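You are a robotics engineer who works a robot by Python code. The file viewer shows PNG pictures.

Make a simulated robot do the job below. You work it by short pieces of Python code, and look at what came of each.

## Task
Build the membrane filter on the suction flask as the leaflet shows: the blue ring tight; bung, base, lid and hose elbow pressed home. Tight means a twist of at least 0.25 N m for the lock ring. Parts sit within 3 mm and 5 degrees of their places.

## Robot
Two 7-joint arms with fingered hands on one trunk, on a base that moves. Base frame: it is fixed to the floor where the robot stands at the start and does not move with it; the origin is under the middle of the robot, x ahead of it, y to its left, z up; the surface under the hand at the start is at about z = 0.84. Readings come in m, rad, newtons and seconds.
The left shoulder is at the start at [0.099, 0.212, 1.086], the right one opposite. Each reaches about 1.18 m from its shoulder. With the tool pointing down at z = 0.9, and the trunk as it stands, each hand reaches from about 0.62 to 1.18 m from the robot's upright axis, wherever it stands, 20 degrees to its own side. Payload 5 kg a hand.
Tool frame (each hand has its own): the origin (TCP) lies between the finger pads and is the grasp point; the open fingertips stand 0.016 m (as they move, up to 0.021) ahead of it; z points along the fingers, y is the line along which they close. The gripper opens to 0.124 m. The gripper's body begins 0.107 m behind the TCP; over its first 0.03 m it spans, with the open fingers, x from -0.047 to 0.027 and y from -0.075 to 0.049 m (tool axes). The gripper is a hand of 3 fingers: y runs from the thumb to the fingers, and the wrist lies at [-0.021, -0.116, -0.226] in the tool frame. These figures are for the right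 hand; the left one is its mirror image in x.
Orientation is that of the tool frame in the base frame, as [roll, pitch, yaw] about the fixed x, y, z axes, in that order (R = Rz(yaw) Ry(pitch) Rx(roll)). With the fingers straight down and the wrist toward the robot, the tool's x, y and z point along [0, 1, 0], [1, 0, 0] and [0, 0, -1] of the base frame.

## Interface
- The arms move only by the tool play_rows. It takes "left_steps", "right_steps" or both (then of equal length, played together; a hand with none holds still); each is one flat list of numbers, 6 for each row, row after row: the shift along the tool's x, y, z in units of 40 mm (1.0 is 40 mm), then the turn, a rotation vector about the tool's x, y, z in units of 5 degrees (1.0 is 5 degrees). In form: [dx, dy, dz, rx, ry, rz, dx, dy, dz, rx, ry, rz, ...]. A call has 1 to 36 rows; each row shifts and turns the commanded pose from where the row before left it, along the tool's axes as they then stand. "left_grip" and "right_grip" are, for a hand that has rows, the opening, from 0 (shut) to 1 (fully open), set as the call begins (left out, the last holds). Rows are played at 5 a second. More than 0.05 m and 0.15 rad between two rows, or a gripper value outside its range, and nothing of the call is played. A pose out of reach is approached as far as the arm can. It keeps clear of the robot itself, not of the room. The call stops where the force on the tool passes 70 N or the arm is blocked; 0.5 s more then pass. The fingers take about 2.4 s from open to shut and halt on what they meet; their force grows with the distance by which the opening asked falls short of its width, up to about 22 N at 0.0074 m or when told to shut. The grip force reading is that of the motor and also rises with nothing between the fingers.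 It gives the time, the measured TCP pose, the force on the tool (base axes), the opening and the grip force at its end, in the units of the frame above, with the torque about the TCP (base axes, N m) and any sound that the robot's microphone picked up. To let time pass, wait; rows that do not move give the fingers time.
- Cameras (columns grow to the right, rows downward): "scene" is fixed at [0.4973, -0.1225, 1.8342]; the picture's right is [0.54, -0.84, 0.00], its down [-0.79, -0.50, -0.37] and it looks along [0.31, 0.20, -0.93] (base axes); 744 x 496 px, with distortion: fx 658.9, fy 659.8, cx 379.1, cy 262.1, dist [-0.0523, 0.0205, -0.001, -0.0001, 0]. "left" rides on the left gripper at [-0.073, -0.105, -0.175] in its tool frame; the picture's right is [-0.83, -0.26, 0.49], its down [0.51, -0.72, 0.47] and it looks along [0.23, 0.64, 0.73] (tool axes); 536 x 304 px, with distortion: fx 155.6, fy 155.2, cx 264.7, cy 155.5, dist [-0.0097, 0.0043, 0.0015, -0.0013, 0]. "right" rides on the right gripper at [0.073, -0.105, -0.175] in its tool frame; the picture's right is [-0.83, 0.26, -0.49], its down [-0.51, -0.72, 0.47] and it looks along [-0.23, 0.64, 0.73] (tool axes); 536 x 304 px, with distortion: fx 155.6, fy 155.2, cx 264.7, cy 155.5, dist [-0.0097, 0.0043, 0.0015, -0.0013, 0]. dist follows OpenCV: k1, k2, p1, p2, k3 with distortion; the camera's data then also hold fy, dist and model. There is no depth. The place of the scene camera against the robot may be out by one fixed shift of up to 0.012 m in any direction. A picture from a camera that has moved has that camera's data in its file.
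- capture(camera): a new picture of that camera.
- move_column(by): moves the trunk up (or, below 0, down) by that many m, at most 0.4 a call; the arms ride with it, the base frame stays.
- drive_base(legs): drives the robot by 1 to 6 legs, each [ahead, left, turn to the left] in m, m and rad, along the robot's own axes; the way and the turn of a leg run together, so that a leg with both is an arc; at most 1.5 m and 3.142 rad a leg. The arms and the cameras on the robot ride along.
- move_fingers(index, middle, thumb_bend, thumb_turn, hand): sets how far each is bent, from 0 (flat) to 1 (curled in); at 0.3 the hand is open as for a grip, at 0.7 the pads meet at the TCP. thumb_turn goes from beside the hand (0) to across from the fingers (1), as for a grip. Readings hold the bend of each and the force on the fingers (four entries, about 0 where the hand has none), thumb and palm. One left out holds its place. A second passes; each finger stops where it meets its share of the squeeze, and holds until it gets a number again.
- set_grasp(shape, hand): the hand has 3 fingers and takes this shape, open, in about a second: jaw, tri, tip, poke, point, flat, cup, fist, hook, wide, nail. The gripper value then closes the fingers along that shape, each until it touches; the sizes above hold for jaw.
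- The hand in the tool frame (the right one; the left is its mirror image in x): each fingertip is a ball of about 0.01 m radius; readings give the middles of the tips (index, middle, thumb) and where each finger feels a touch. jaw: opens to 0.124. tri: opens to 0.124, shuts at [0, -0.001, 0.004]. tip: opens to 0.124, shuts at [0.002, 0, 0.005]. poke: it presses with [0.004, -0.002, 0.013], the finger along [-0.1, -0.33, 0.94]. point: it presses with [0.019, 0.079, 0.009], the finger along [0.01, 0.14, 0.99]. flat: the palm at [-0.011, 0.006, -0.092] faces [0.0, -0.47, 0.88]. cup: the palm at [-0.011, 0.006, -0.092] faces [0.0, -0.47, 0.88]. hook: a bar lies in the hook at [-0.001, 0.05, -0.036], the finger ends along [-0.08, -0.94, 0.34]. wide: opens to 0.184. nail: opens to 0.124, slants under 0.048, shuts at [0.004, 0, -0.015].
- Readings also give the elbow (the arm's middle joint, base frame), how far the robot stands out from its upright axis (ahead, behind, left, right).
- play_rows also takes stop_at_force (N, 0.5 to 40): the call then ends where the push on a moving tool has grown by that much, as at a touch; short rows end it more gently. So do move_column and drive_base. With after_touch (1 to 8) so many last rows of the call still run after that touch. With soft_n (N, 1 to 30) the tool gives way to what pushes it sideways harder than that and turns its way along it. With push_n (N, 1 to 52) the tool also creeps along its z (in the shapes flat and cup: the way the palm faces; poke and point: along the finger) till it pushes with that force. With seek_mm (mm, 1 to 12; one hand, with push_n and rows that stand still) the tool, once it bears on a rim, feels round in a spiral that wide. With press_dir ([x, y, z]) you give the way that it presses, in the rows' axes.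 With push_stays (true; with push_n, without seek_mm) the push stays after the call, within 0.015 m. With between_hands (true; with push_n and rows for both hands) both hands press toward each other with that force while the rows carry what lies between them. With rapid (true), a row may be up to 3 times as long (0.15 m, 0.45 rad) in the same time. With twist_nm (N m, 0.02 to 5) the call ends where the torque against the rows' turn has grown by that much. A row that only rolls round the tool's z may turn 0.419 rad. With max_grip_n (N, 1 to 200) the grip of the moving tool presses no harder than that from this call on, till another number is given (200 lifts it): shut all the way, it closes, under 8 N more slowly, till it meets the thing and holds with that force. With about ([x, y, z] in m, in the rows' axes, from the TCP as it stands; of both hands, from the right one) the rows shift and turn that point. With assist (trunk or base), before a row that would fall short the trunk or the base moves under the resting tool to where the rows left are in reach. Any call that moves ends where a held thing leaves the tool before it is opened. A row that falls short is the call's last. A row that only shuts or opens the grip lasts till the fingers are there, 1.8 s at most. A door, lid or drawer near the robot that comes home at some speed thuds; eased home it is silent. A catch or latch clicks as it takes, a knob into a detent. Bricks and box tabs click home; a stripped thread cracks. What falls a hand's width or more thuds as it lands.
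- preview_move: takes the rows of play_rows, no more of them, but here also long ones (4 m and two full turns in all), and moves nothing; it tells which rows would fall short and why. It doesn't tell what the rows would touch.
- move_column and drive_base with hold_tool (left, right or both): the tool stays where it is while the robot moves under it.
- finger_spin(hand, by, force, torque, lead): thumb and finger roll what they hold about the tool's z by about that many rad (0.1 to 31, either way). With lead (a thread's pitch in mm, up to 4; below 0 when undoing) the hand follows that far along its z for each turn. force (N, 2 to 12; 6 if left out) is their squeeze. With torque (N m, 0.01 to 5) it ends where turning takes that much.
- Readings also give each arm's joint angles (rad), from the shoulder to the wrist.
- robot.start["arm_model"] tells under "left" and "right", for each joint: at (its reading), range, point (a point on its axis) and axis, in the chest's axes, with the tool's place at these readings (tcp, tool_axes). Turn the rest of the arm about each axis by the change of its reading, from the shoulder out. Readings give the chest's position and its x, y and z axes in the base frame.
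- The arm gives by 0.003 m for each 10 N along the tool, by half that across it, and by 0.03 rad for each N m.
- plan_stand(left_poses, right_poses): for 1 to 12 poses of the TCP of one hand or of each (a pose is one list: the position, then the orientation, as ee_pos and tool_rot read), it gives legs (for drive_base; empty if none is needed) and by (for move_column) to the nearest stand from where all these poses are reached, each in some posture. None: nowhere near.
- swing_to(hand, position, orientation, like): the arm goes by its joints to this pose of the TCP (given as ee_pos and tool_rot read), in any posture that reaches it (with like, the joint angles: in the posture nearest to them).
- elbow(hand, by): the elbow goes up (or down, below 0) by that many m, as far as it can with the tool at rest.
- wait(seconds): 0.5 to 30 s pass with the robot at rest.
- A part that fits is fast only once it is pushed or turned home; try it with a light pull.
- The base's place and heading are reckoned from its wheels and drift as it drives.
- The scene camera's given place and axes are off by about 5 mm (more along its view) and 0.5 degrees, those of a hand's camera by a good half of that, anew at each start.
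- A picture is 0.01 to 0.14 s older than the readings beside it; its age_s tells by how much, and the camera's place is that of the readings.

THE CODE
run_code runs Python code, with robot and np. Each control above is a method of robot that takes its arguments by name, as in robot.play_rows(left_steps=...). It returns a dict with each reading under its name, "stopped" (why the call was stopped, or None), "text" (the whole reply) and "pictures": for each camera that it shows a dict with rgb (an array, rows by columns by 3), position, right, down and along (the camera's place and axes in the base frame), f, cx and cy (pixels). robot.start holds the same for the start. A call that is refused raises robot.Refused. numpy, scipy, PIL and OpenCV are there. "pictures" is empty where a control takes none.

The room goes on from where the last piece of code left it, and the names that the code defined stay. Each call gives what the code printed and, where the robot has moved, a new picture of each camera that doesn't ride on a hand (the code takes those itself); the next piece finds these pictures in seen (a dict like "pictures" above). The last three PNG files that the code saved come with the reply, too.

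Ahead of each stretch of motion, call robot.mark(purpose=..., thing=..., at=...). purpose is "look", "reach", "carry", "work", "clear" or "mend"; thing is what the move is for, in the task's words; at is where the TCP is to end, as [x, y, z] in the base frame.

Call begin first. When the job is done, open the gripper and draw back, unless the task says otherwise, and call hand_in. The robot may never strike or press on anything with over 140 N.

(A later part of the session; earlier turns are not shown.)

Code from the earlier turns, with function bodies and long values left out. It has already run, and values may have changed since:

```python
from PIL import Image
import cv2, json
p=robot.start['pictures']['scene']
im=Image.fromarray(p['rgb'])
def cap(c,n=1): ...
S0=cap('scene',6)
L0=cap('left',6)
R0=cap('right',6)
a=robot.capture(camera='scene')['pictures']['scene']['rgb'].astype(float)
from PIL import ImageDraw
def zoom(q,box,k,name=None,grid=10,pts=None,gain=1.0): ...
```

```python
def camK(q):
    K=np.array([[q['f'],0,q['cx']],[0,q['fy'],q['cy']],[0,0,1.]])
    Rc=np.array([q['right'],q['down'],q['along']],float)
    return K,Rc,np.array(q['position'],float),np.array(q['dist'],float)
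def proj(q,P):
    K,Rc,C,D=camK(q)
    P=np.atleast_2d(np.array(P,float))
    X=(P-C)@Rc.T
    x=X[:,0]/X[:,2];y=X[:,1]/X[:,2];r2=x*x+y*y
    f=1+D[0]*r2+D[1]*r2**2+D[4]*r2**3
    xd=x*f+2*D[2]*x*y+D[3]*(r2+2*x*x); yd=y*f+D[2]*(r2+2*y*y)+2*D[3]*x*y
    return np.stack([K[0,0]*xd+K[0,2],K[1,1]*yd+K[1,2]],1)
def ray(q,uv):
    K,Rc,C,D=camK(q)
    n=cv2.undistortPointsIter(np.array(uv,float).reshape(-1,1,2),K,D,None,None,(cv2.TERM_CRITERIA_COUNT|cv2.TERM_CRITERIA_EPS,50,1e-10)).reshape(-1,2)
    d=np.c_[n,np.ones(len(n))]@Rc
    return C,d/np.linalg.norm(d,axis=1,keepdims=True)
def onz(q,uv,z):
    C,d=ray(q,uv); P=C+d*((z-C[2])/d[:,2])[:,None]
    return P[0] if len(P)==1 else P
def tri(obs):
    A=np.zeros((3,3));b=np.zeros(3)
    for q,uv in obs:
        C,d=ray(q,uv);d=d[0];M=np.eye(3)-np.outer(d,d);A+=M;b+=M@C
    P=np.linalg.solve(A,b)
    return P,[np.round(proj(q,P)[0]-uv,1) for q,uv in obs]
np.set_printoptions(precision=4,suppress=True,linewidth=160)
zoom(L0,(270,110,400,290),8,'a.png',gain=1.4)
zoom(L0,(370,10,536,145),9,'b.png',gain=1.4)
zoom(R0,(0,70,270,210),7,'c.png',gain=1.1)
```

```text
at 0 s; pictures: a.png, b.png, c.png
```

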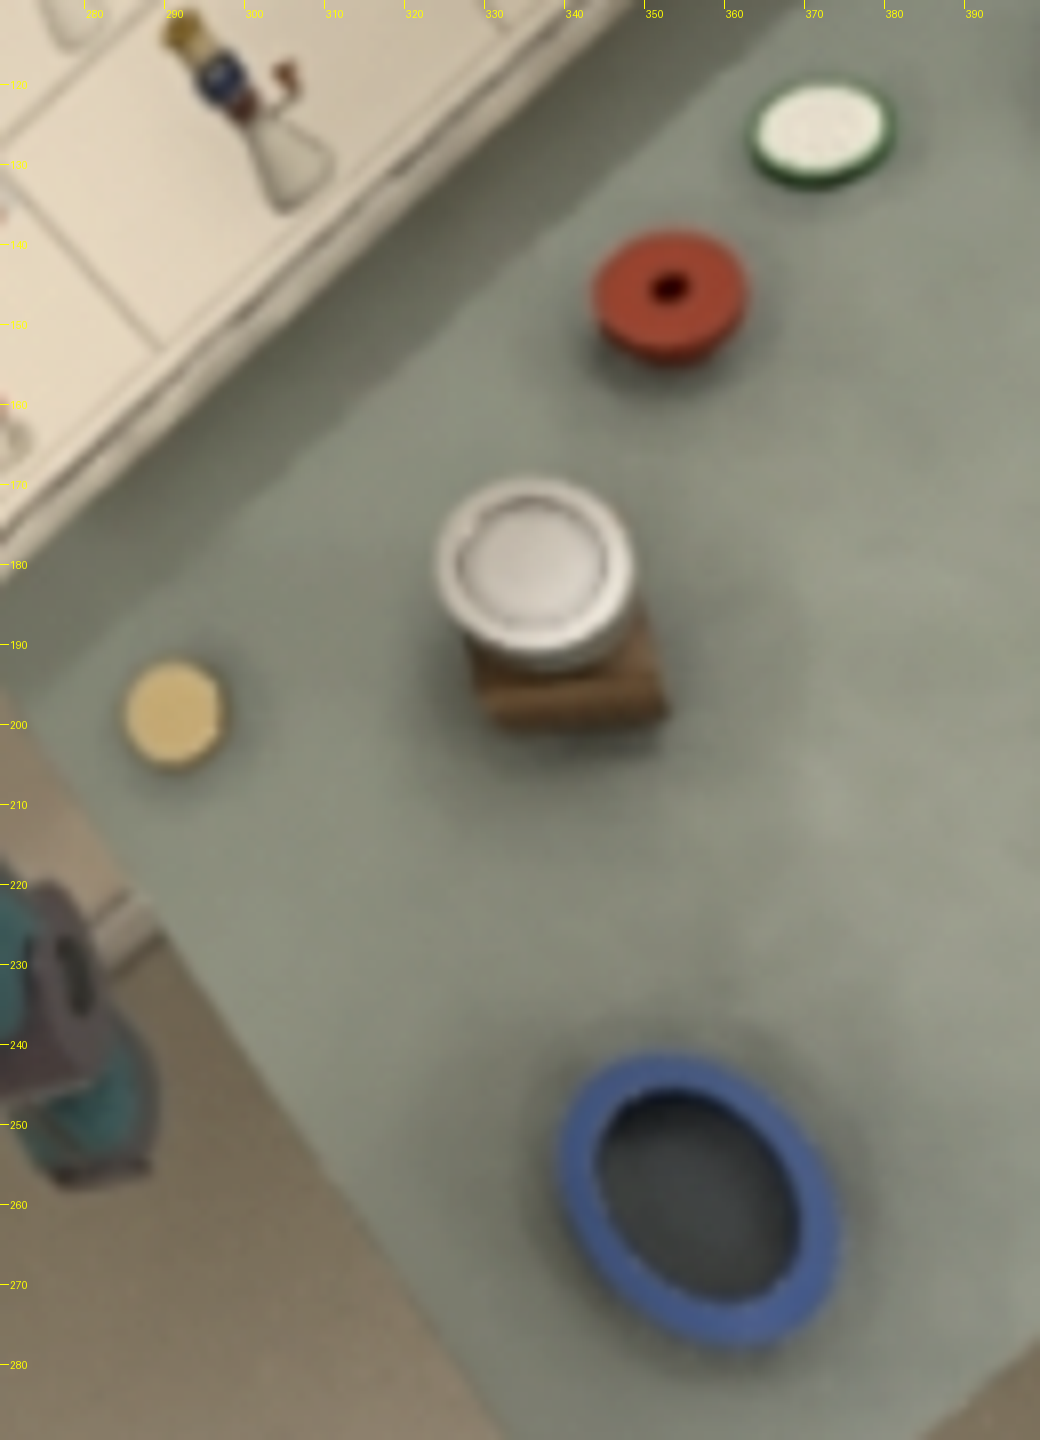

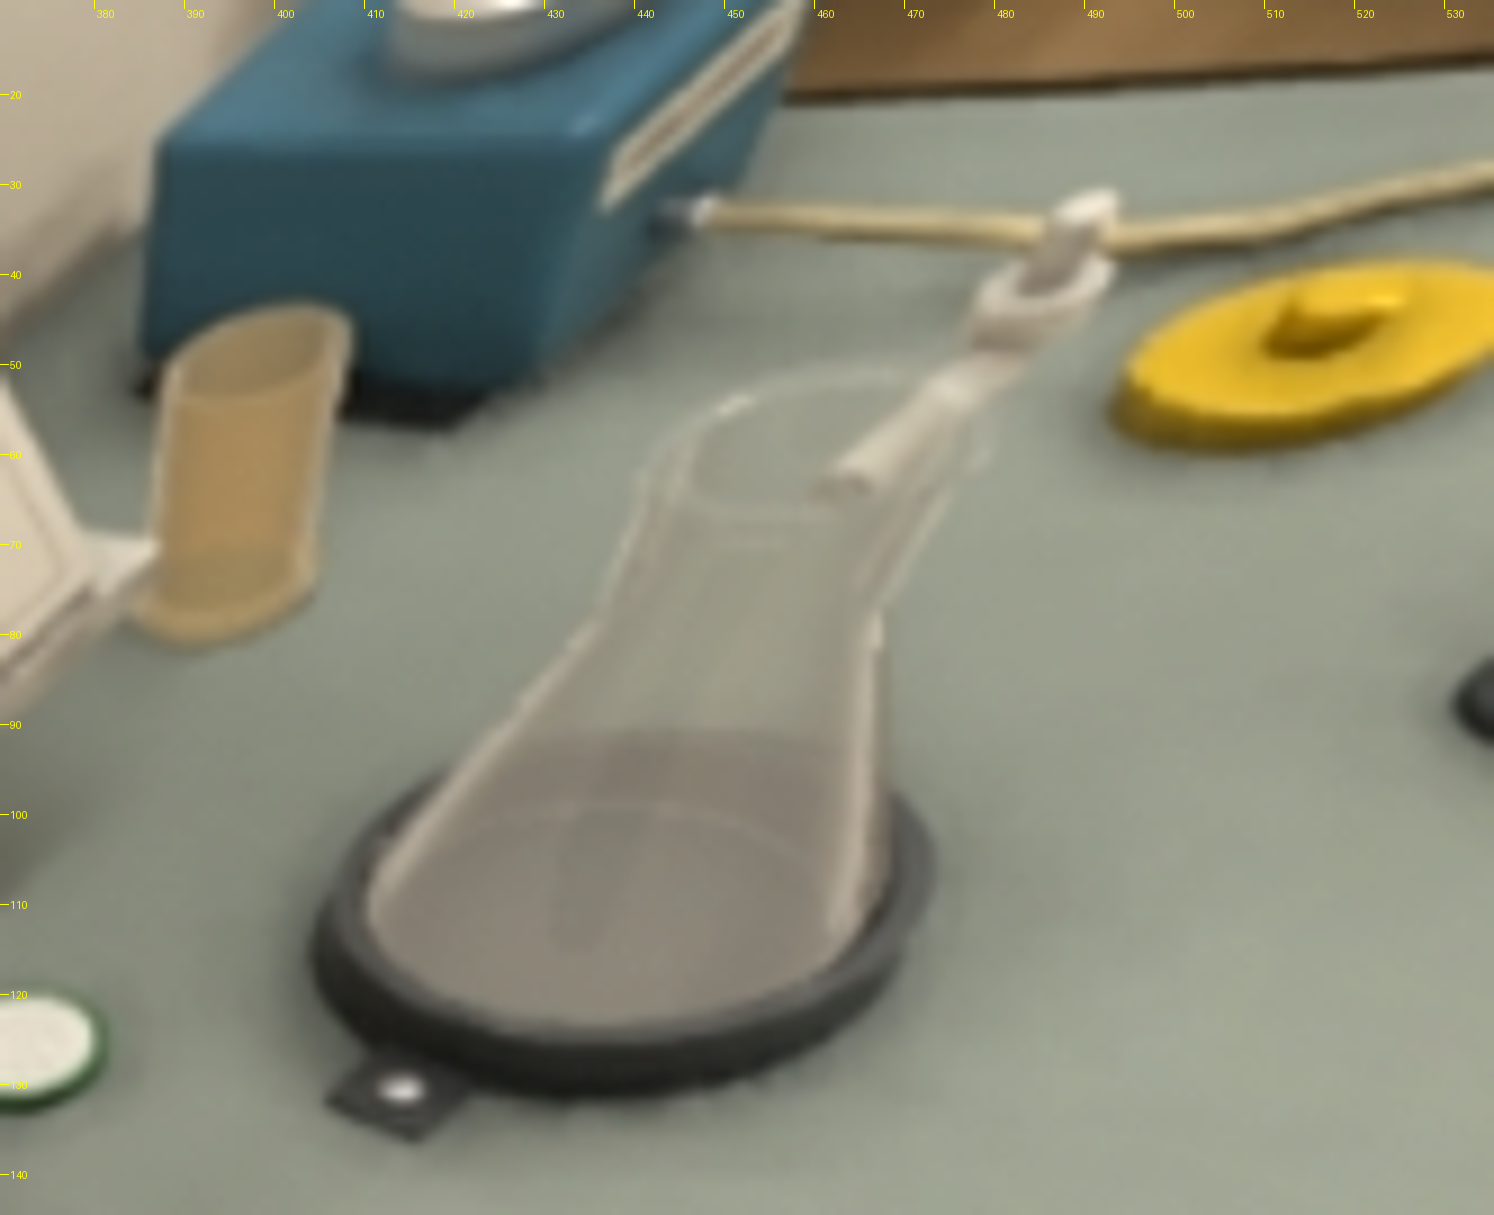

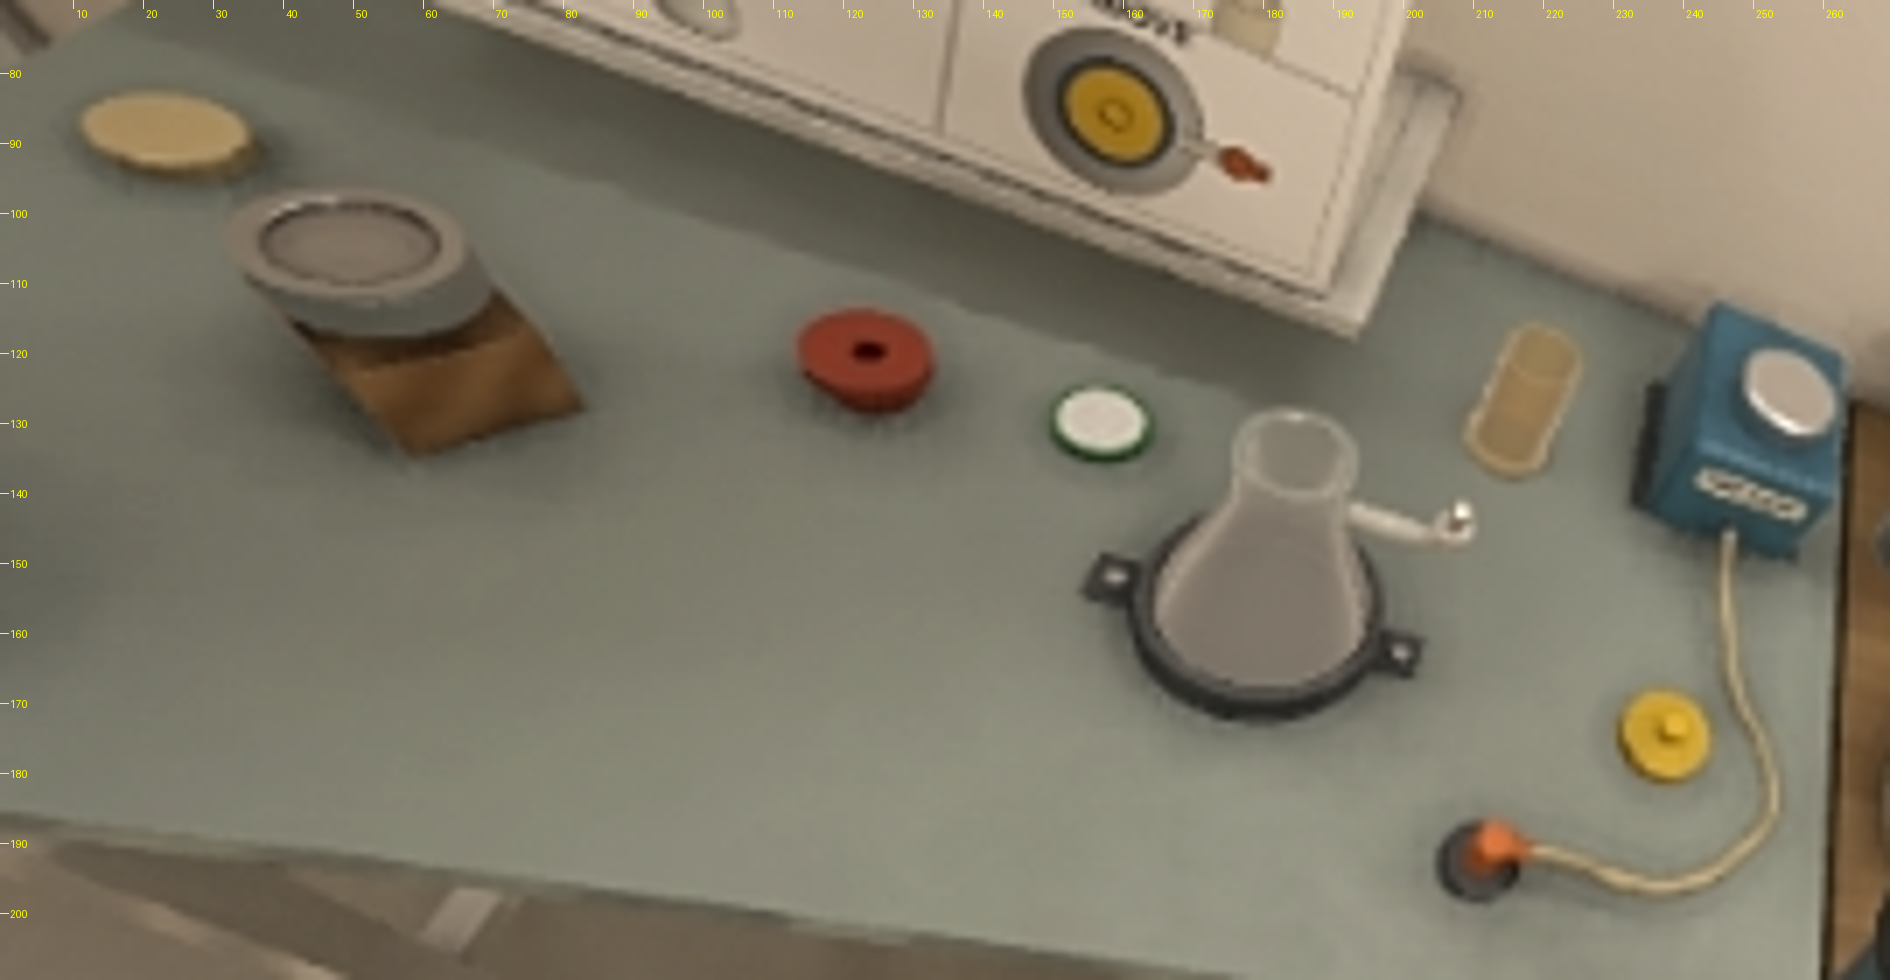

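```python
F={'disc':[(218.25,209.75),(291.1,198.6),(23.1,88.1)],
'base':[(260.75,248.5),(336.25,179.9),(49.5,104.2)],
'ring':[(188.4,317.75),(356.75,259),None],
'bung':[(343.4,248.25),(353.25,145.5),(123.6,119.6)],
'memb':[(397.9,258.25),(372.1,125.5),(156.8,129.5)],
'flask':[(455.75,293.75),(460,60.4),(184.5,134.4)],
'scrL':[(405.4,311.1),(414.2,130.5),(158.8,151.9)],
'scrR':[(486.9,333.75),None,(199.6,162.6)],
'nip':[(502.5,306.1),(490.3,32.4),(208.4,142.5)],
'fun':[(533.2,226.3),(398.3,48.6),(219.9,119.5)],
'lid':[(582.2,363.5),(519.5,42.8),(238.6,172.9)],
'elb':[(516.8,403.5),None,(213.4,189.2)]}
for k,v in F.items():
    o=[(q,u) for q,u in zip((S0,L0,R0),v) if u]
    P,e=tri(o); print(k,P,e)
    if v[1] and v[2]: print('    LR',*tri([(L0,v[1]),(R0,v[2])]))
```

```text
disc [0.7688 0.3646 0.8508] [array([ 1.1, -5.3]), array([ 1.2, -0.3]), array([-3.5,  1.8])]
    LR [0.7757 0.3699 0.8457] [array([-0.6, -1.1]), array([-1.3,  0.9])]
base [0.7317 0.2357 0.9213] [array([ 0.9, -5.3]), array([ 1. , -0.7]), array([-2.8,  2.5])]
    LR [0.7362 0.2381 0.9203] [array([-1. , -1.6]), array([-1.6,  1.3])]
ring [0.5888 0.2885 0.8436] [array([ 1. , -0.8]), array([0.4, 1.1])]
bung [0.8163 0.1445 0.8678] [array([ 1.3, -4.9]), array([ 0.9, -0.5]), array([-1.8,  2. ])]
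    LR [0.8218 0.1462 0.8658] [array([-0.9, -1.2]), array([-0.8,  1.1])]
memb [0.8539 0.0654 0.8493] [array([ 1.1, -4.4]), array([ 0.8, -0.5]), array([-1.3,  1.7])]
    LR [0.859  0.0665 0.8476] [array([-0.8, -1. ]), array([-0.6,  0.9])]
flask [ 0.8017 -0.0539  0.9873] [array([ 0.5, -4.7]), array([ 1. , -1.9]), array([-1.2,  2.5])]
    LR [ 0.8051 -0.0526  0.9873] [array([-1.9, -2. ]), array([-0.9,  1.5])]
scrL [0.785  0.009  0.8464] [array([ 1. , -4.3]), array([ 0.6, -0.7]), array([-1.3,  2. ])]
    LR [0.7888 0.01   0.846 ] [array([-1.2, -1.3]), array([-0.8,  1.1])]
scrR [ 0.794  -0.1208  0.9123] [array([1.1, 0.1]), array([-0.5, -0. ])]
nip [ 0.8199 -0.1173  0.9877] [array([ 1.2, -4.2]), array([ 1.7, -1.4]), array([-1.1,  1.8])]
    LR [ 0.8237 -0.1171  0.9871] [array([-1.4, -1.4]), array([-0.5,  1. ])]
fun [ 0.977  -0.0946  0.9324] [array([ 0.1, -4.5]), array([ 1. , -1.3]), array([-0.7,  1.7])]
    LR [ 0.9819 -0.0936  0.9315] [array([-0.9, -1.2]), array([-0.5,  1. ])]
lid [ 0.8505 -0.2604  0.865 ] [array([ 0.2, -4.2]), array([ 0.6, -1.4]), array([-0.6,  1.9])]
    LR [ 0.8533 -0.2589  0.8656] [array([-1.8, -1.5]), array([-0.6,  1.1])]
elb [ 0.7118 -0.1976  0.9759] [array([-0.3, -0.1]), array([0.1, 0.1])]
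at 0 s; pictures: none, as the robot has not moved
```

```python
print('ledge R',*tri([(S0,(471,229)),(L0,(386.7,70.3)),(R0,(193.5,116))]))
print('ledge L',*tri([(S0,(189,154.5)),(L0,(259.5,189))]))
print('top R',*tri([(S0,(512.5,26)),(R0,(218,12))]))
for uv in [(135,343),(208,168),(556,470),(673,200),(497,152)]:
    print(uv,onz(S0,uv,0.84))
# rectify the leaflet: grid corners
src=np.float32([(185+433/5,-0.5+305/5),(185+1128/5,470/5),(185+1355/5,1088/5),(185+404/5,836/5)])
dst=np.float32([(500,450),(1500,450),(2000,1350),(500,1350)])
H=cv2.getPerspectiveTransform(src-np.float32([.5,.3]),dst)
W=cv2.warpPerspective(np.clip(S0['rgb']*1.35,0,255).astype(np.uint8),H,(2000,1380),flags=cv2.INTER_CUBIC)
Image.fromarray(W).save('a.png')
```

```text
ledge R [ 0.919  -0.0191  0.9407] [array([ 0.8, -4.4]), array([ 1.4, -0.5]), array([-0.9,  1.2])]
ledge L [0.7841 0.4072 0.9561] [array([-0.8, -1.5]), array([1. , 0.2])]
top R [1.0437 0.0329 1.2142] [array([2.3, 0. ]), array([-1. , -0.5])]
(135, 343) [0.5097 0.3357 0.84  ]
(208, 168) [0.8169 0.4295 0.84  ]
(556, 470) [ 0.6912 -0.3042  0.84  ]
(673, 200) [ 1.191 -0.275  0.84 ]
(497, 152) [1.1113 0.0236 0.84  ]
at 0 s; pictures: a.png
```

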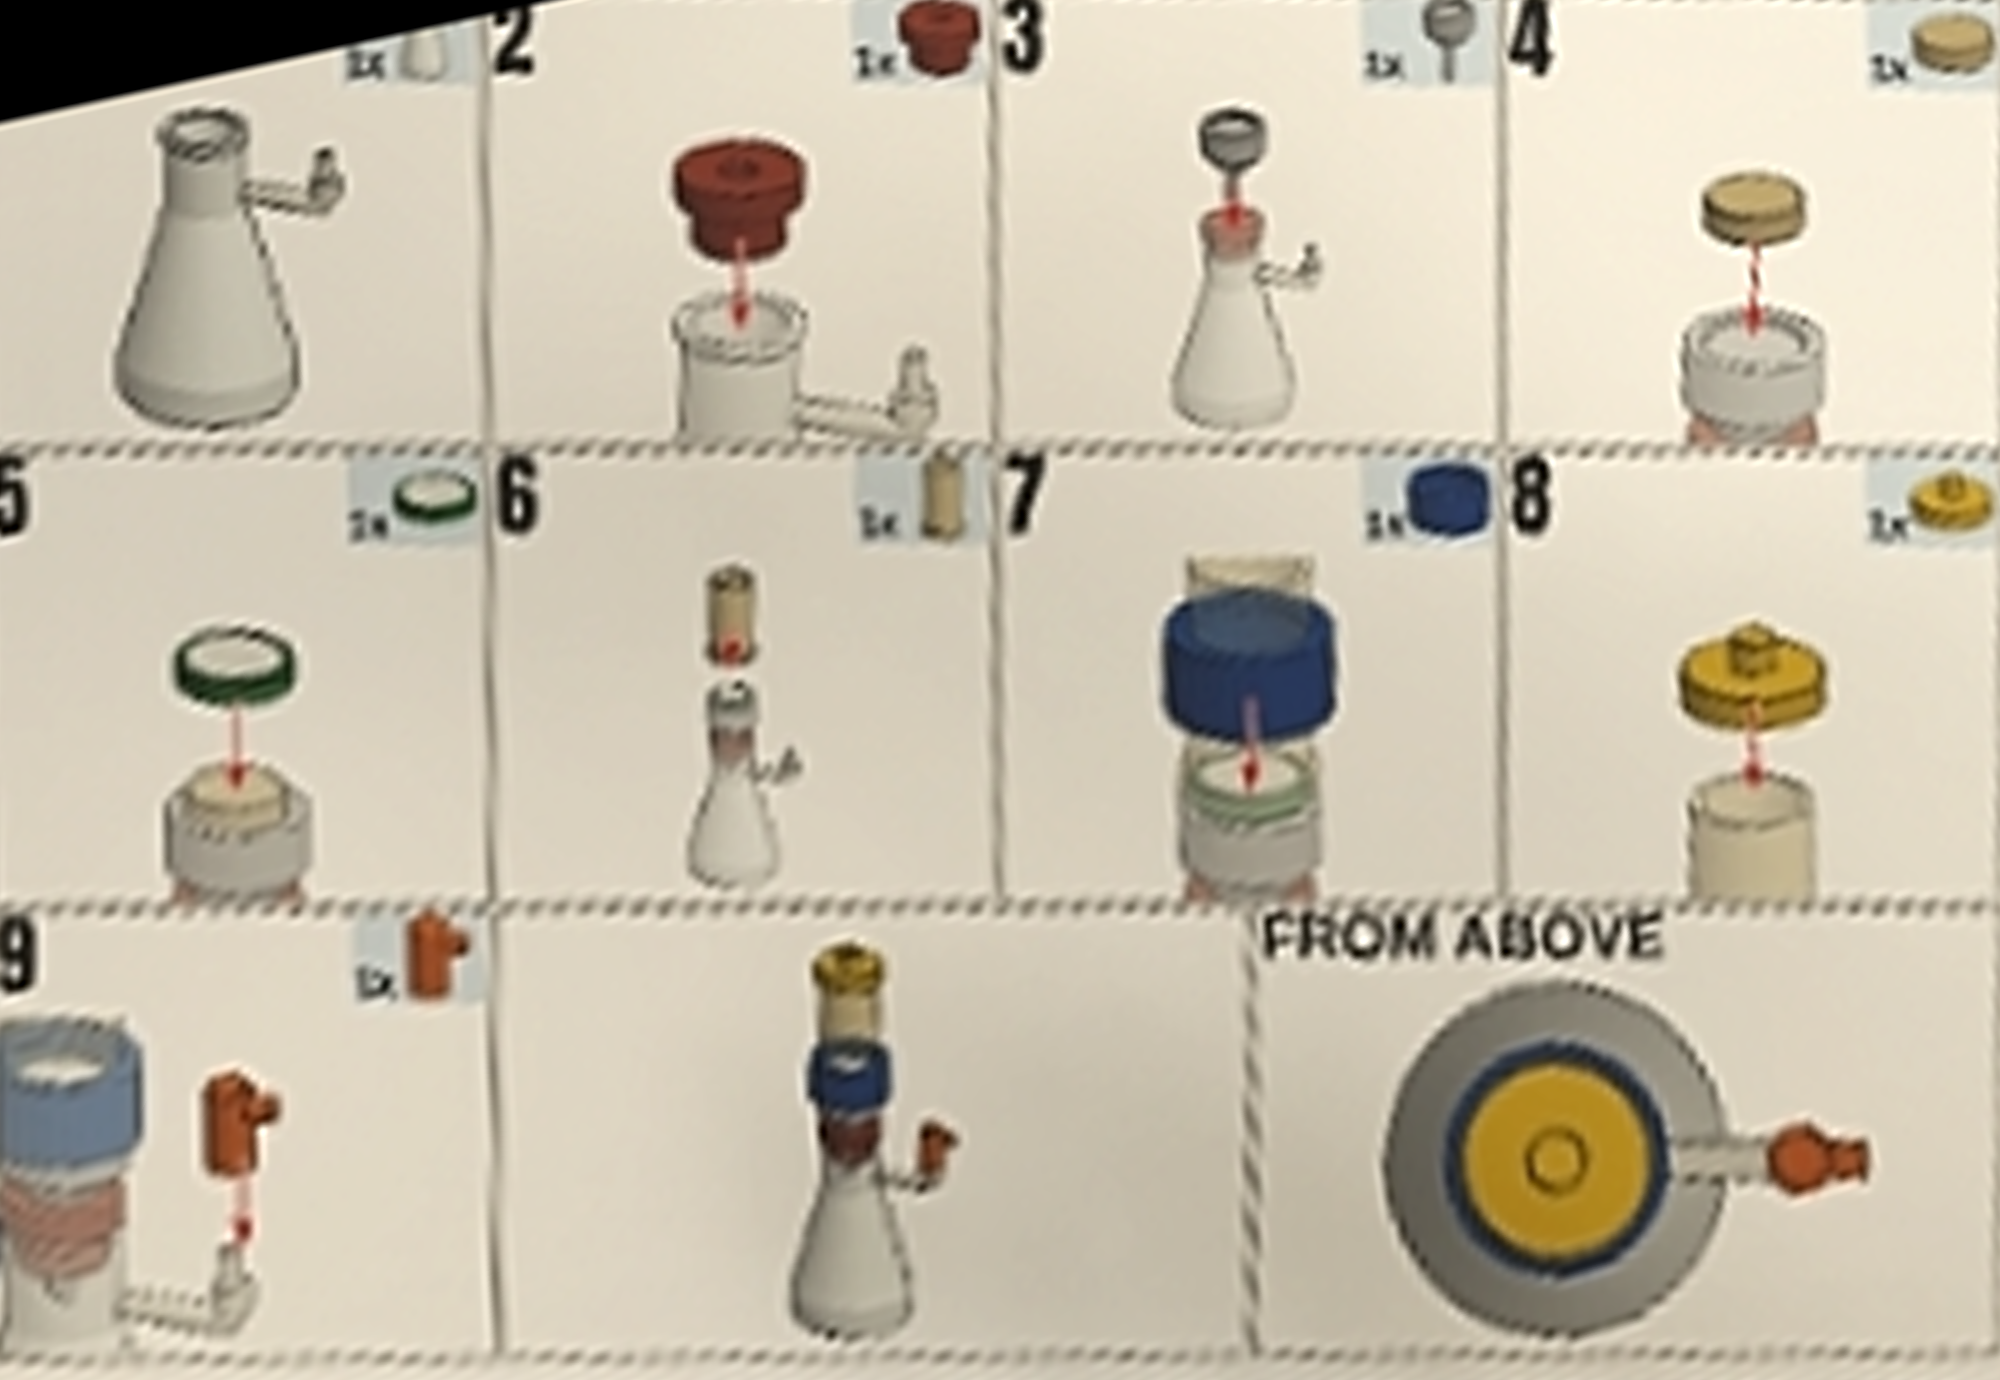

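```python
def montage(ims,name,cols=3):
    w=max(i.width for i in ims);h=max(i.height for i in ims)
    rows=(len(ims)+cols-1)//cols
    M=Image.new('RGB',(w*min(cols,len(ims)),h*rows))
    for n,i in enumerate(ims): M.paste(i,((n%cols)*w,(n//cols)*h))
    M.save(name)
montage([zoom(S0,(180,130,240,190),10,gain=1.3),zoom(L0,(235,150,295,210),10,gain=1.3),zoom(R0,(0,20,60,80),10),
zoom(S0,(435,185,495,245),10,gain=1.3),zoom(L0,(350,45,410,105),10,gain=1.3),zoom(R0,(165,70,225,130),10)],'a.png')
```

```text
at 0 s; pictures: a.png
```

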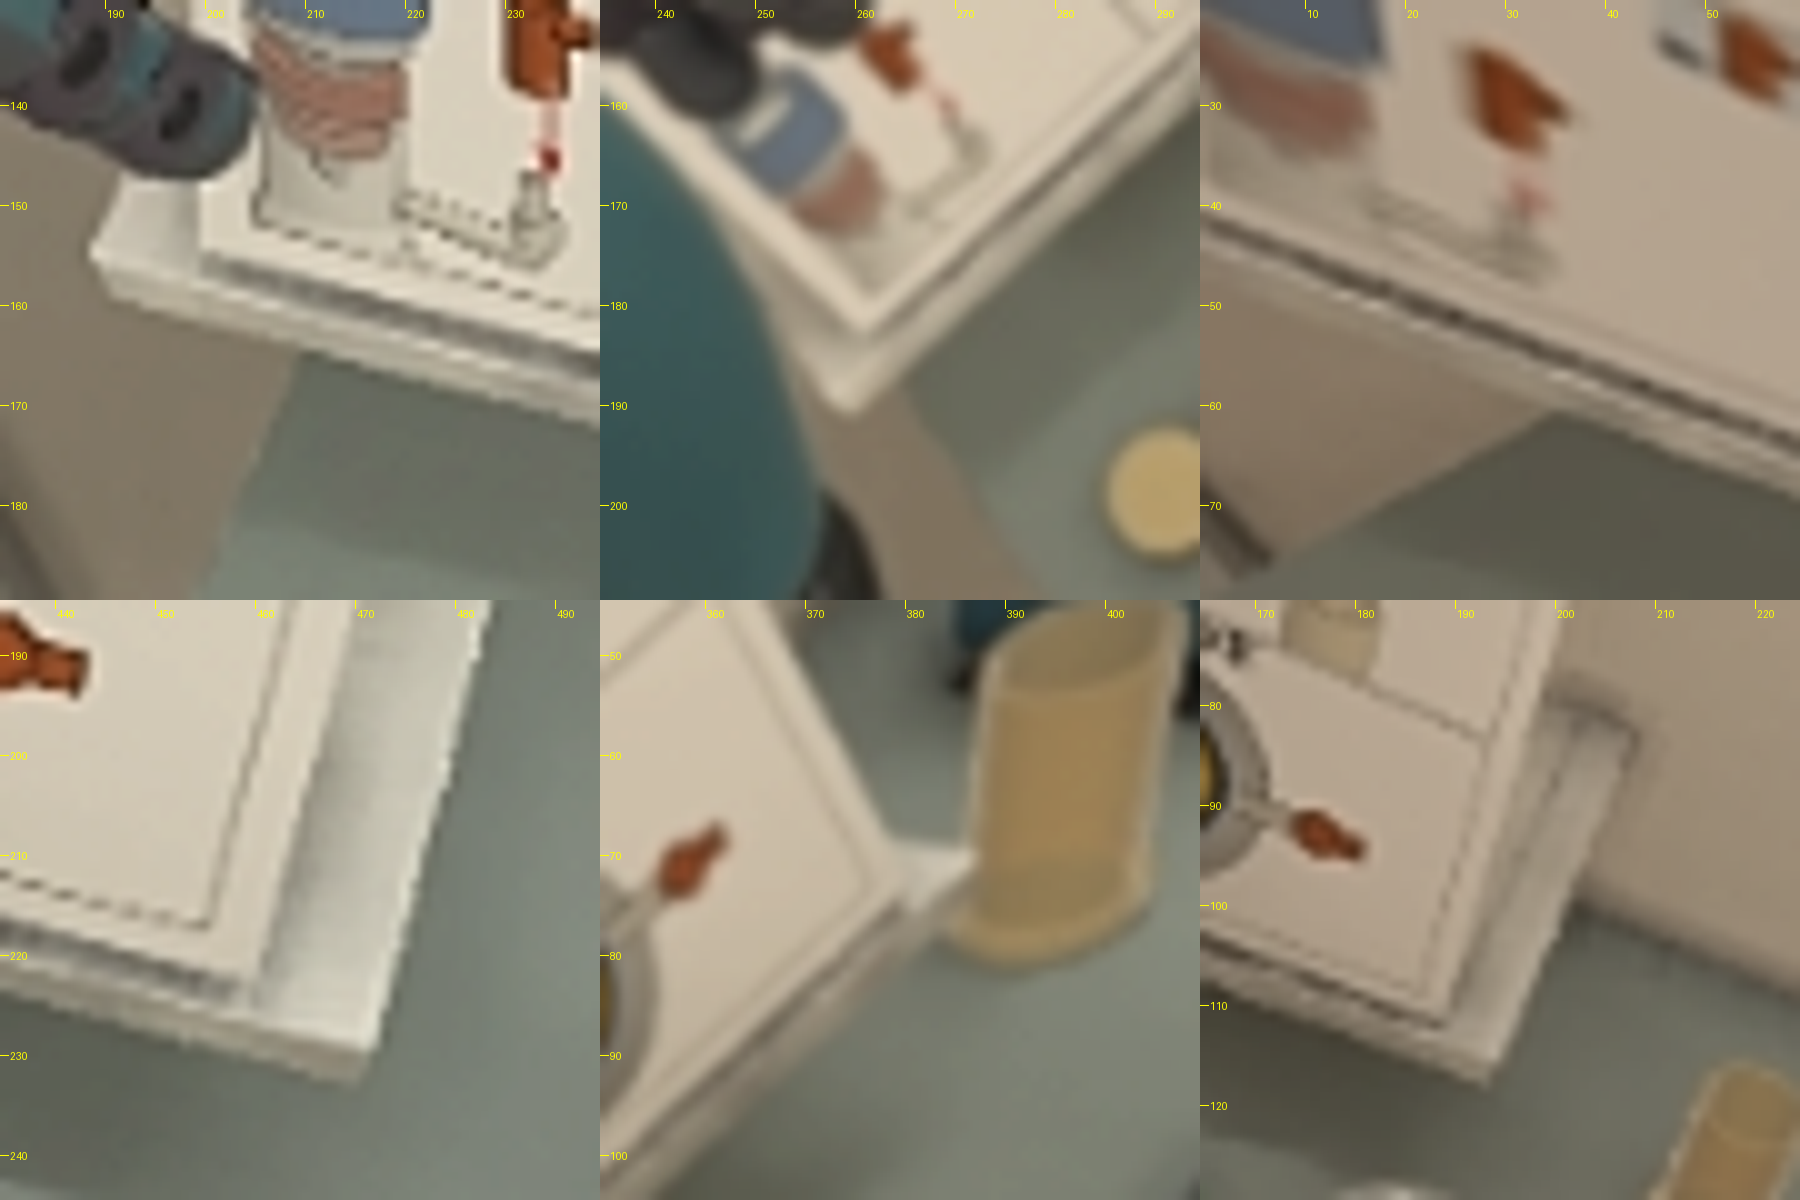

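```python
from scipy.spatial.transform import Rotation as Rot
from scipy.optimize import least_squares
from scipy.ndimage import map_coordinates, gaussian_filter
CORR={'scene':np.zeros(6),'left':np.zeros(6),'right':np.zeros(6)}
for q,n in((S0,'scene'),(L0,'left'),(R0,'right')): q['cam']=n
def cap(c,n=3):
    qs=[robot.capture(camera=c)['pictures'][c] for _ in range(n)]
    q=dict(qs[-1]); q['rgb']=np.mean([x['rgb'].astype(float) for x in qs],0).round().astype(np.uint8); q['cam']=c
    return q
def camK(q):
    K=np.array([[q['f'],0,q['cx']],[0,q['fy'],q['cy']],[0,0,1.]])
    Rc=np.array([q['right'],q['down'],q['along']],float)
    U,_,Vt=np.linalg.svd(Rc);Rc=U@Vt
    c=CORR[q['cam']]
    C=np.array(q['position'],float)+Rc.T@c[:3]+q.get('dpos',0)
    Rc=Rot.from_rotvec(c[3:]).as_matrix()@Rc
    return K,Rc,C,np.array(q['dist'],float)
def circ(c,r,th=None):
    if th is None: th=np.linspace(0,2*np.pi,48,endpoint=False)
    return np.c_[c[0]+r*np.cos(th),c[1]+r*np.sin(th),np.full(len(th),c[2])]
def edges(q,c,r,arc=(-180,180),w=2.0,n=48,thr=4,sign=None):
    # arc in degrees, 0 = the side nearest the camera
    C=camK(q)[2]; a0=np.arctan2(C[1]-c[1],C[0]-c[0])
    th=a0+np.radians(np.linspace(arc[0],arc[1],max(4,int(n*(arc[1]-arc[0])/360)),endpoint=False))
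    p=proj(q,circ(c,r,th)); t=proj(q,circ(c,r,th+1e-3))-p; t/=np.linalg.norm(t,axis=1,keepdims=True)
    nr=np.c_[t[:,1],-t[:,0]]; o=proj(q,circ(c,r+1e-4,th))-p
    s=(o*nr).sum(1); nr*=np.sign(s)[:,None]; s=np.abs(s)/1e-4
    if 'fl' not in q: q['fl']=[gaussian_filter(q['rgb'][...,k].astype(float),0.5) for k in range(3)]
    d=np.arange(-w-.5,w+.51,0.1)
    X=p[:,None,:]+nr[:,None,:]*d[None,:,None]
    V=np.stack([map_coordinates(q['fl'][k],[X[...,1],X[...,0]],order=3,mode='nearest') for k in range(3)],-1)
    G=V[:,10:]-V[:,:-10]; dd=d[5:-5][:G.shape[1]]
    g=np.linalg.norm(G,axis=2) if sign is None else G@np.array(sign,float)/np.linalg.norm(sign)
    out=[]
    for i in range(len(p)):
        j=g[i].argmax()
        if 0<j<g.shape[1]-1 and g[i,j]>thr and 1<p[i,0]<q['rgb'].shape[1]-2 and 1<p[i,1]<q['rgb'].shape[0]-2:
            out.append([*(p[i]+nr[i]*dd[j]),s[i]])
    return np.array(out).reshape(-1,3)
PTS={k:[(q,u) for q,u in zip((S0,L0,R0),v) if u] for k,v in F.items()}
PTS['ledR']=[(S0,(472,229.3)),(L0,(387.5,69.7)),(R0,(194.5,115.5))]
PTS['ledL']=[(S0,(188.2,154.6)),(L0,(259,191))]
PTS['brdL']=[(S0,(199.3,154.3)),(L0,(260.8,183.2))]
PTS['brdR']=[(S0,(459.5,222.5)),(L0,(380,73)),(R0,(189.3,111.6))]
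PTS['topR']=[(S0,(512.5,26)),(R0,(218,12))]
ZP={'scrL':(0.846,0.003),'scrR':(0.846,0.003),'memb':(0.848,0.003),'disc':(0.85,0.004)}
SIG={'scene':np.array([.007,.007,.009,.007,.007,.007]),'left':np.array([.003,.003,.003,.004,.004,.004]),'right':np.array([.003,.003,.003,.004,.004,.004])}
X3={k:tri(v)[0] for k,v in PTS.items()}
CIR={}; OBS=[]   # CIR: name->[x,y,z,r]; OBS: (name,q,pts)
def cres(q,c,E):
    P=np.atleast_2d(onz(q,E[:,:2],c[2]))
    return (np.hypot(P[:,0]-c[0],P[:,1]-c[1])-c[3])*E[:,2]
def BA(verbose=True):
    pk=list(PTS);ck=[k for k in CIR if any(o[0]==k for o in OBS)];cams=list(CORR)
    x0=np.concatenate([CORR[c] for c in cams]+[X3[k] for k in pk]+[CIR[k] for k in ck])
    def f(x):
        for i,c in enumerate(cams): CORR[c]=x[6*i:6*i+6].copy()
        for i,k in enumerate(pk): X3[k]=x[18+3*i:21+3*i].copy()
        b=18+3*len(pk)
        for i,k in enumerate(ck): CIR[k]=x[b+4*i:b+4*i+4].copy()
        r=[CORR[c]/SIG[c] for c in cams]
        for k in pk:
            for q,u in PTS[k]: r.append((proj(q,X3[k])[0]-u)/0.5)
        for k,(z,s) in ZP.items(): r.append([((X3[k] if k in X3 else CIR[k])[2]-z)/s])
        for k,q,E in OBS: r.append(cres(q,CIR[k],E)/0.3/np.sqrt(max(1,len(E)/8)))
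        return np.concatenate(r)
    s=least_squares(f,x0,loss='soft_l1',f_scale=1.5,x_scale=0.001)
    f(s.x)
    if verbose:
        for c in cams: print(c,CORR[c])
        for k in pk: print(k,X3[k],[np.round(proj(q,X3[k])[0]-u,1).tolist() for q,u in PTS[k]])
        for k in ck: print(k,CIR[k],[round(float(np.sqrt(np.mean(cres(q,CIR[k],E)**2))),2) for kk,q,E in OBS if kk==k])
BA()
```

```text
scene [-0.0003 -0.0049 -0.0019 -0.0057 -0.0017 -0.0033]
left [ 0.0001 -0.0022  0.0022  0.0002  0.0012  0.002 ]
right [-0.0012  0.0028 -0.0022  0.0014  0.0023  0.0013]
disc [0.7722 0.368  0.8494] [[0.1, -0.1], [0.2, 0.3], [-0.0, -0.1]]
base [0.7343 0.2378 0.922 ] [[-0.1, -0.0], [0.0, -0.0], [0.0, 0.0]]
ring [0.5944 0.2856 0.8682] [[-0.2, 0.1], [-0.0, -0.2]]
bung [0.8194 0.147  0.8674] [[0.2, -0.1], [0.1, 0.1], [-0.2, -0.0]]
memb [0.8576 0.0678 0.8484] [[0.0, 0.1], [-0.0, 0.1], [0.1, -0.2]]
flask [ 0.8053 -0.0523  0.9857] [[-0.3, 0.1], [-0.3, -0.4], [0.2, 0.6]]
scrL [0.788  0.0112 0.8465] [[0.0, 0.2], [-0.1, -0.0], [0.0, -0.2]]
scrR [ 0.8243 -0.1153  0.8458] [[-0.1, 0.0], [0.1, -0.1]]
nip [ 0.8237 -0.1155  0.9865] [[0.1, 0.1], [0.0, 0.1], [-0.0, -0.3]]
fun [ 0.9833 -0.0941  0.9285] [[-0.2, -0.2], [0.0, -0.1], [0.5, 0.5]]
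lid [ 0.8545 -0.2602  0.8625] [[-0.1, 0.1], [-0.1, -0.2], [0.3, 0.3]]
elb [ 0.7445 -0.2027  0.8806] [[0.0, 0.0], [-0.1, -0.0]]
ledR [ 0.9238 -0.019   0.9402] [[0.0, -0.2], [0.2, 0.1], [-0.1, 0.1]]
ledL [0.8013 0.4275 0.9312] [[0.2, 0.4], [-1.4, -0.1]]
brdL [0.8057 0.4032 0.949 ] [[-0.1, -0.2], [0.4, 0.1]]
brdR [0.9215 0.0016 0.9455] [[0.3, -0.4], [0.5, 0.3], [-0.6, -0.0]]
topR [1.064  0.0414 1.2041] [[0.1, 0.0], [-0.2, -0.0]]
at 0 s; pictures: none, as the robot has not moved
```

```python
def fitc(c0,views,arc=(-180,180),w=1.5,fix=(),it=3,sign=None):
    c=np.array(c0,float);free=[i for i in range(4) if i not in fix]
    for _ in range(it):
        Es=[(v[0],edges(v[0],c[:3],c[3],v[1],w,sign=sign)) if isinstance(v,tuple) else (v,edges(v,c[:3],c[3],arc,w,sign=sign)) for v in views]
        Es=[(q,E) for q,E in Es if len(E)>2]
        def f(x):
            cc=c.copy();cc[free]=x
            return np.concatenate([cres(q,cc,E) for q,E in Es])
        s=least_squares(f,c[free],loss='soft_l1',f_scale=0.25,x_scale=0.001);c[free]=s.x
    return c,Es,[round(float(np.sqrt(np.mean(cres(q,c,E)**2))),2) for q,E in Es]
def show(q,cs,k=10,half=None,gain=1.3,extra=None,ctr=None):
    ps=[proj(q,circ(c[:3],c[3],np.linspace(0,2*np.pi,40,endpoint=False))) for c in cs]
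    a=np.concatenate(ps) if ps else None
    m=(a.min(0)+a.max(0))/2 if ctr is None else np.array(ctr)
    if half is None: half=int((a.max(0)-a.min(0)).max()/2+8)
    k=max(1,int(600/(2*half))) if k is None else k
    x0=int(m[0]-half);y0=int(m[1]-half)
    return zoom(q,(x0,y0,x0+2*half,y0+2*half),k,pts=ps+(extra or []),gain=gain)
V=[S0,L0,R0]
init={'disc_t':([*X3['disc'],.018],V),'base_t':([*X3['base'],.026],[S0,L0]),'base_i':([*X3['base'],.020],V),
'ring_t':([*X3['ring'],.031],[S0,L0]),'ring_i':([*X3['ring'],.023],[S0,L0]),'bung_t':([*X3['bung'],.0225],V),'bung_i':([*X3['bung'],.006],V),
'memb_i':([*X3['memb'],.018],V),'memb_t':([*X3['memb'],.0215],V),'flask_t':([*X3['flask'],.023],[S0,R0]),'fun_t':([*X3['fun'],.022],V),'lid_t':([.853,-.259,.851,.027],V)}
FC={}
for k,(c,vs) in init.items():
    c,Es,e=fitc(c,vs,fix=(2,),w=1.2);FC[k]=c;print(k,c,e)
g=lambda *n:[FC[x] for x in n]
montage([show(S0,g('disc_t'),12,25),show(S0,g('base_t','base_i'),12,25),show(S0,g('ring_t','ring_i'),12,25),show(S0,g('bung_t','bung_i'),12,25),show(S0,g('memb_t','memb_i'),12,25),show(S0,g('flask_t'),12,25)],'a.png')
```

```text
disc_t [0.7725 0.3679 0.8494 0.0176] [0.27, 0.26, 0.22]
base_t [0.7344 0.2383 0.922  0.025 ] [0.19, 0.29]
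base_i [0.7344 0.2379 0.922  0.0194] [0.38, 0.4, 0.42]
ring_t [0.5949 0.2859 0.8682 0.03  ] [0.31, 0.23]
ring_i [0.5948 0.2857 0.8682 0.0222] [0.19, 0.2]
bung_t [0.8193 0.1475 0.8674 0.023 ] [0.21, 0.33, 0.28]
bung_i [0.8193 0.1468 0.8674 0.0057] [0.32, 0.21, 0.21]
memb_i [0.8575 0.0678 0.8484 0.0181] [0.13, 0.2, 0.22]
memb_t [0.8575 0.0678 0.8484 0.0181] [0.14, 0.2, 0.22]
flask_t [ 0.8061 -0.0523  0.9857  0.0229] [0.54, 0.36]
fun_t [ 0.9831 -0.094   0.9285  0.0216] [0.26, 0.5, 0.53]
lid_t [ 0.8549 -0.2607  0.851   0.0256] [0.19, 0.42, 0.15]
at 0 s; pictures: a.png
```

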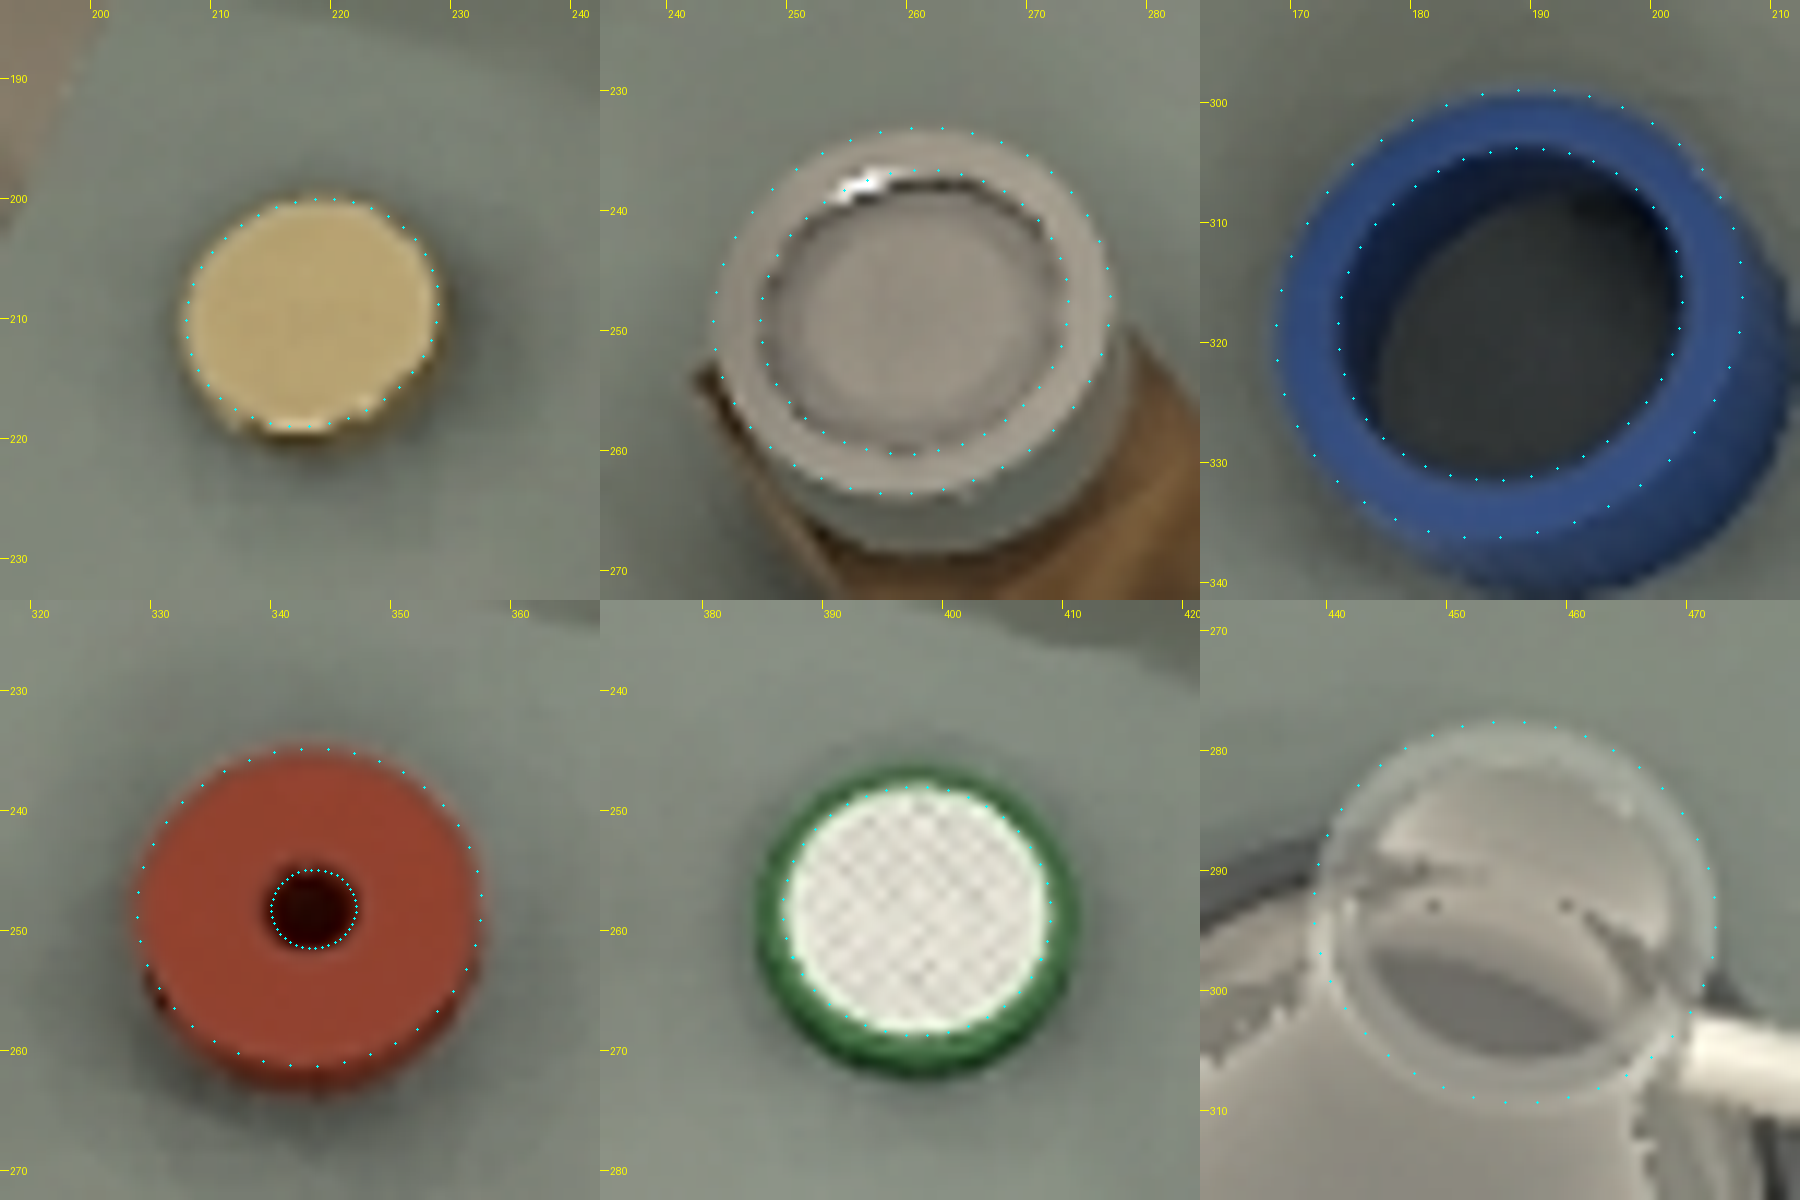

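```python
ST={'r':robot.start}
def rd(): return ST['r']
def pose(h,r=None):
    r=r or rd()
    return np.array(r[h+'_ee_pos'],float),Rot.from_euler('xyz',r[h+'_tool_rot']).as_matrix()
def RT(psi,tilt=0,pitch=0):
    # fingers down, tool x at heading psi; tilt about tool y, pitch about tool x (degrees)
    return (Rot.from_euler('z',psi,degrees=True)*Rot.from_euler('x',180,degrees=True)*Rot.from_euler('y',tilt,degrees=True)*Rot.from_euler('x',pitch,degrees=True)).as_matrix()
def torows(p0,R0_,path):
    rows=[];p,R=p0,R0_
    for p1,R1 in path:
        rows+=list(R.T@(p1-p)/0.04)+list(Rot.from_matrix(R.T@R1).as_rotvec()/np.radians(5)); p,R=p1,R1
    return [float(x) for x in rows]
def smooth(p0,R0_,wps,v=0.035,w=0.11,nmin=2,rnd=0.03):
    # wps: list of (pos,R or None); corners rounded, eased at both ends
    P=[np.array(p0,float)];Rs=[R0_]
    for p,R in wps: P.append(np.array(p,float));Rs.append(Rs[-1] if R is None else R)
    pp=[];qq=[];seg=[]
    for i in range(len(P)-1):
        rv=Rot.from_matrix(Rs[i].T@Rs[i+1]).as_rotvec()
        T=max(np.linalg.norm(P[i+1]-P[i])/v,np.linalg.norm(rv)/w,1e-3);m=max(2,int(T*40))
        for s in np.arange(m)/m:
            pp.append(P[i]+s*(P[i+1]-P[i]));qq.append(Rot.from_matrix(Rs[i]@Rot.from_rotvec(rv*s).as_matrix()).as_quat())
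    pp.append(P[-1]);qq.append(Rot.from_matrix(Rs[-1]).as_quat())
    pp=np.array(pp);qq=np.array(qq)
    for i in range(1,len(qq)):
        if qq[i]@qq[i-1]<0: qq[i]*=-1
    T=(len(pp)-1)/40
    k=int(rnd/v*40)
    if k>1 and len(P)>2:
        ker=np.ones(2*k+1)/(2*k+1)
        f=lambda a:np.stack([np.convolve(np.r_[np.full(2*k,a[0,j]),a[:,j],np.full(2*k,a[-1,j])],ker,'valid') for j in range(a.shape[1])],1)
        pp=f(pp);qq=f(qq)
    n=max(nmin,int(np.ceil((len(pp)-1)/40+1.0)))
    u=np.arange(1,n+1)/n; a=min(0.5,1.3/n)
    s=np.where(u<a,u*u/(2*a),np.where(u>1-a,1-a-(1-u)**2/(2*a),u-a/2))/(1-a)
    idx=s*(len(pp)-1);ar=np.arange(len(pp))
    return [(np.array([np.interp(i,ar,pp[:,j]) for j in range(3)]),Rot.from_quat([np.interp(i,ar,qq[:,j]) for j in range(4)]).as_matrix()) for i in idx]
CMD={h:pose(h) for h in('left','right')}
def brief(r,h):
    p,R=pose(h,r)
    print(h,'t',r['time_s'],'stop:',r['stopped'],'| p',p,'rpy',np.degrees(r[h+'_tool_rot']).round(1),'F',r[h+'_ft_force'],'T',r[h+'_ft_torque'],'w',r[h+'_gripper_width'],'gf',r[h+'_grasp_force'])
    print('   tips',r[h+'_fingertips'],'ff',r[h+'_finger forces'],'q',r[h+'_joint angles'])
    known=('time_s','left_','right_','trunk','robot x','stands','chest','at ')
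    ex=[l for l in r['text'].split('\n') if l and not l.startswith(known)]
    if ex: print('   NOTE',ex)
def play(h,path,grip=None,quiet=False,**kw):
    a={h+'_steps':torows(*CMD[h],path)}
    if grip is not None: a[h+'_grip']=float(grip)
    r=robot.play_rows(**a,**kw);ST['r']=r
    CMD[h]=path[-1] if (r['stopped'] is None and not any(k in kw for k in('push_n','soft_n'))) else pose(h,r)
    if not quiet: brief(r,h)
    return r
def go(h,wps,grip=None,v=0.035,w=0.11,rnd=0.03,nmin=2,**kw):
    return play(h,smooth(*CMD[h],wps,v,w,nmin,rnd),grip,**kw)
def prev(h,wps,direct=True):
    P=[];R=CMD[h][1]
    for p,R1 in wps:
        R=R if R1 is None else R1;P.append((np.array(p,float),R))
    r=robot.preview_move(**{h+'_steps':torows(*CMD[h],P)});print(r['text']);return r
nn=np.array([np.cos(np.radians(16.3)),np.sin(np.radians(16.3)),0]);tt=np.array([-nn[1],nn[0],0]);zz=np.array([0,0,1.])
B=np.array([.8193,.147,.867]);FL=np.array([.806,-.0523,.9857])
r=prev('left',[(B+.10*zz-.03*nn,RT(18)),(B,None),(B+.16*zz-.03*nn,None),(FL+.06*zz,None),(FL,None),(FL+.2*zz,None)])
print([k for k in r.keys()])
```

```text
every row is in reach
left fingertips at the last pose, as now bent (base frame): [[0.82, -0.121, 1.182], [0.844, -0.114, 1.181], [0.784, 0.017, 1.184]]
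['stopped', 'text', 'every row is in reach', 'left fingertips at the last pose, as now bent (base frame)', 'pictures']
at 0 s; pictures: scene
```

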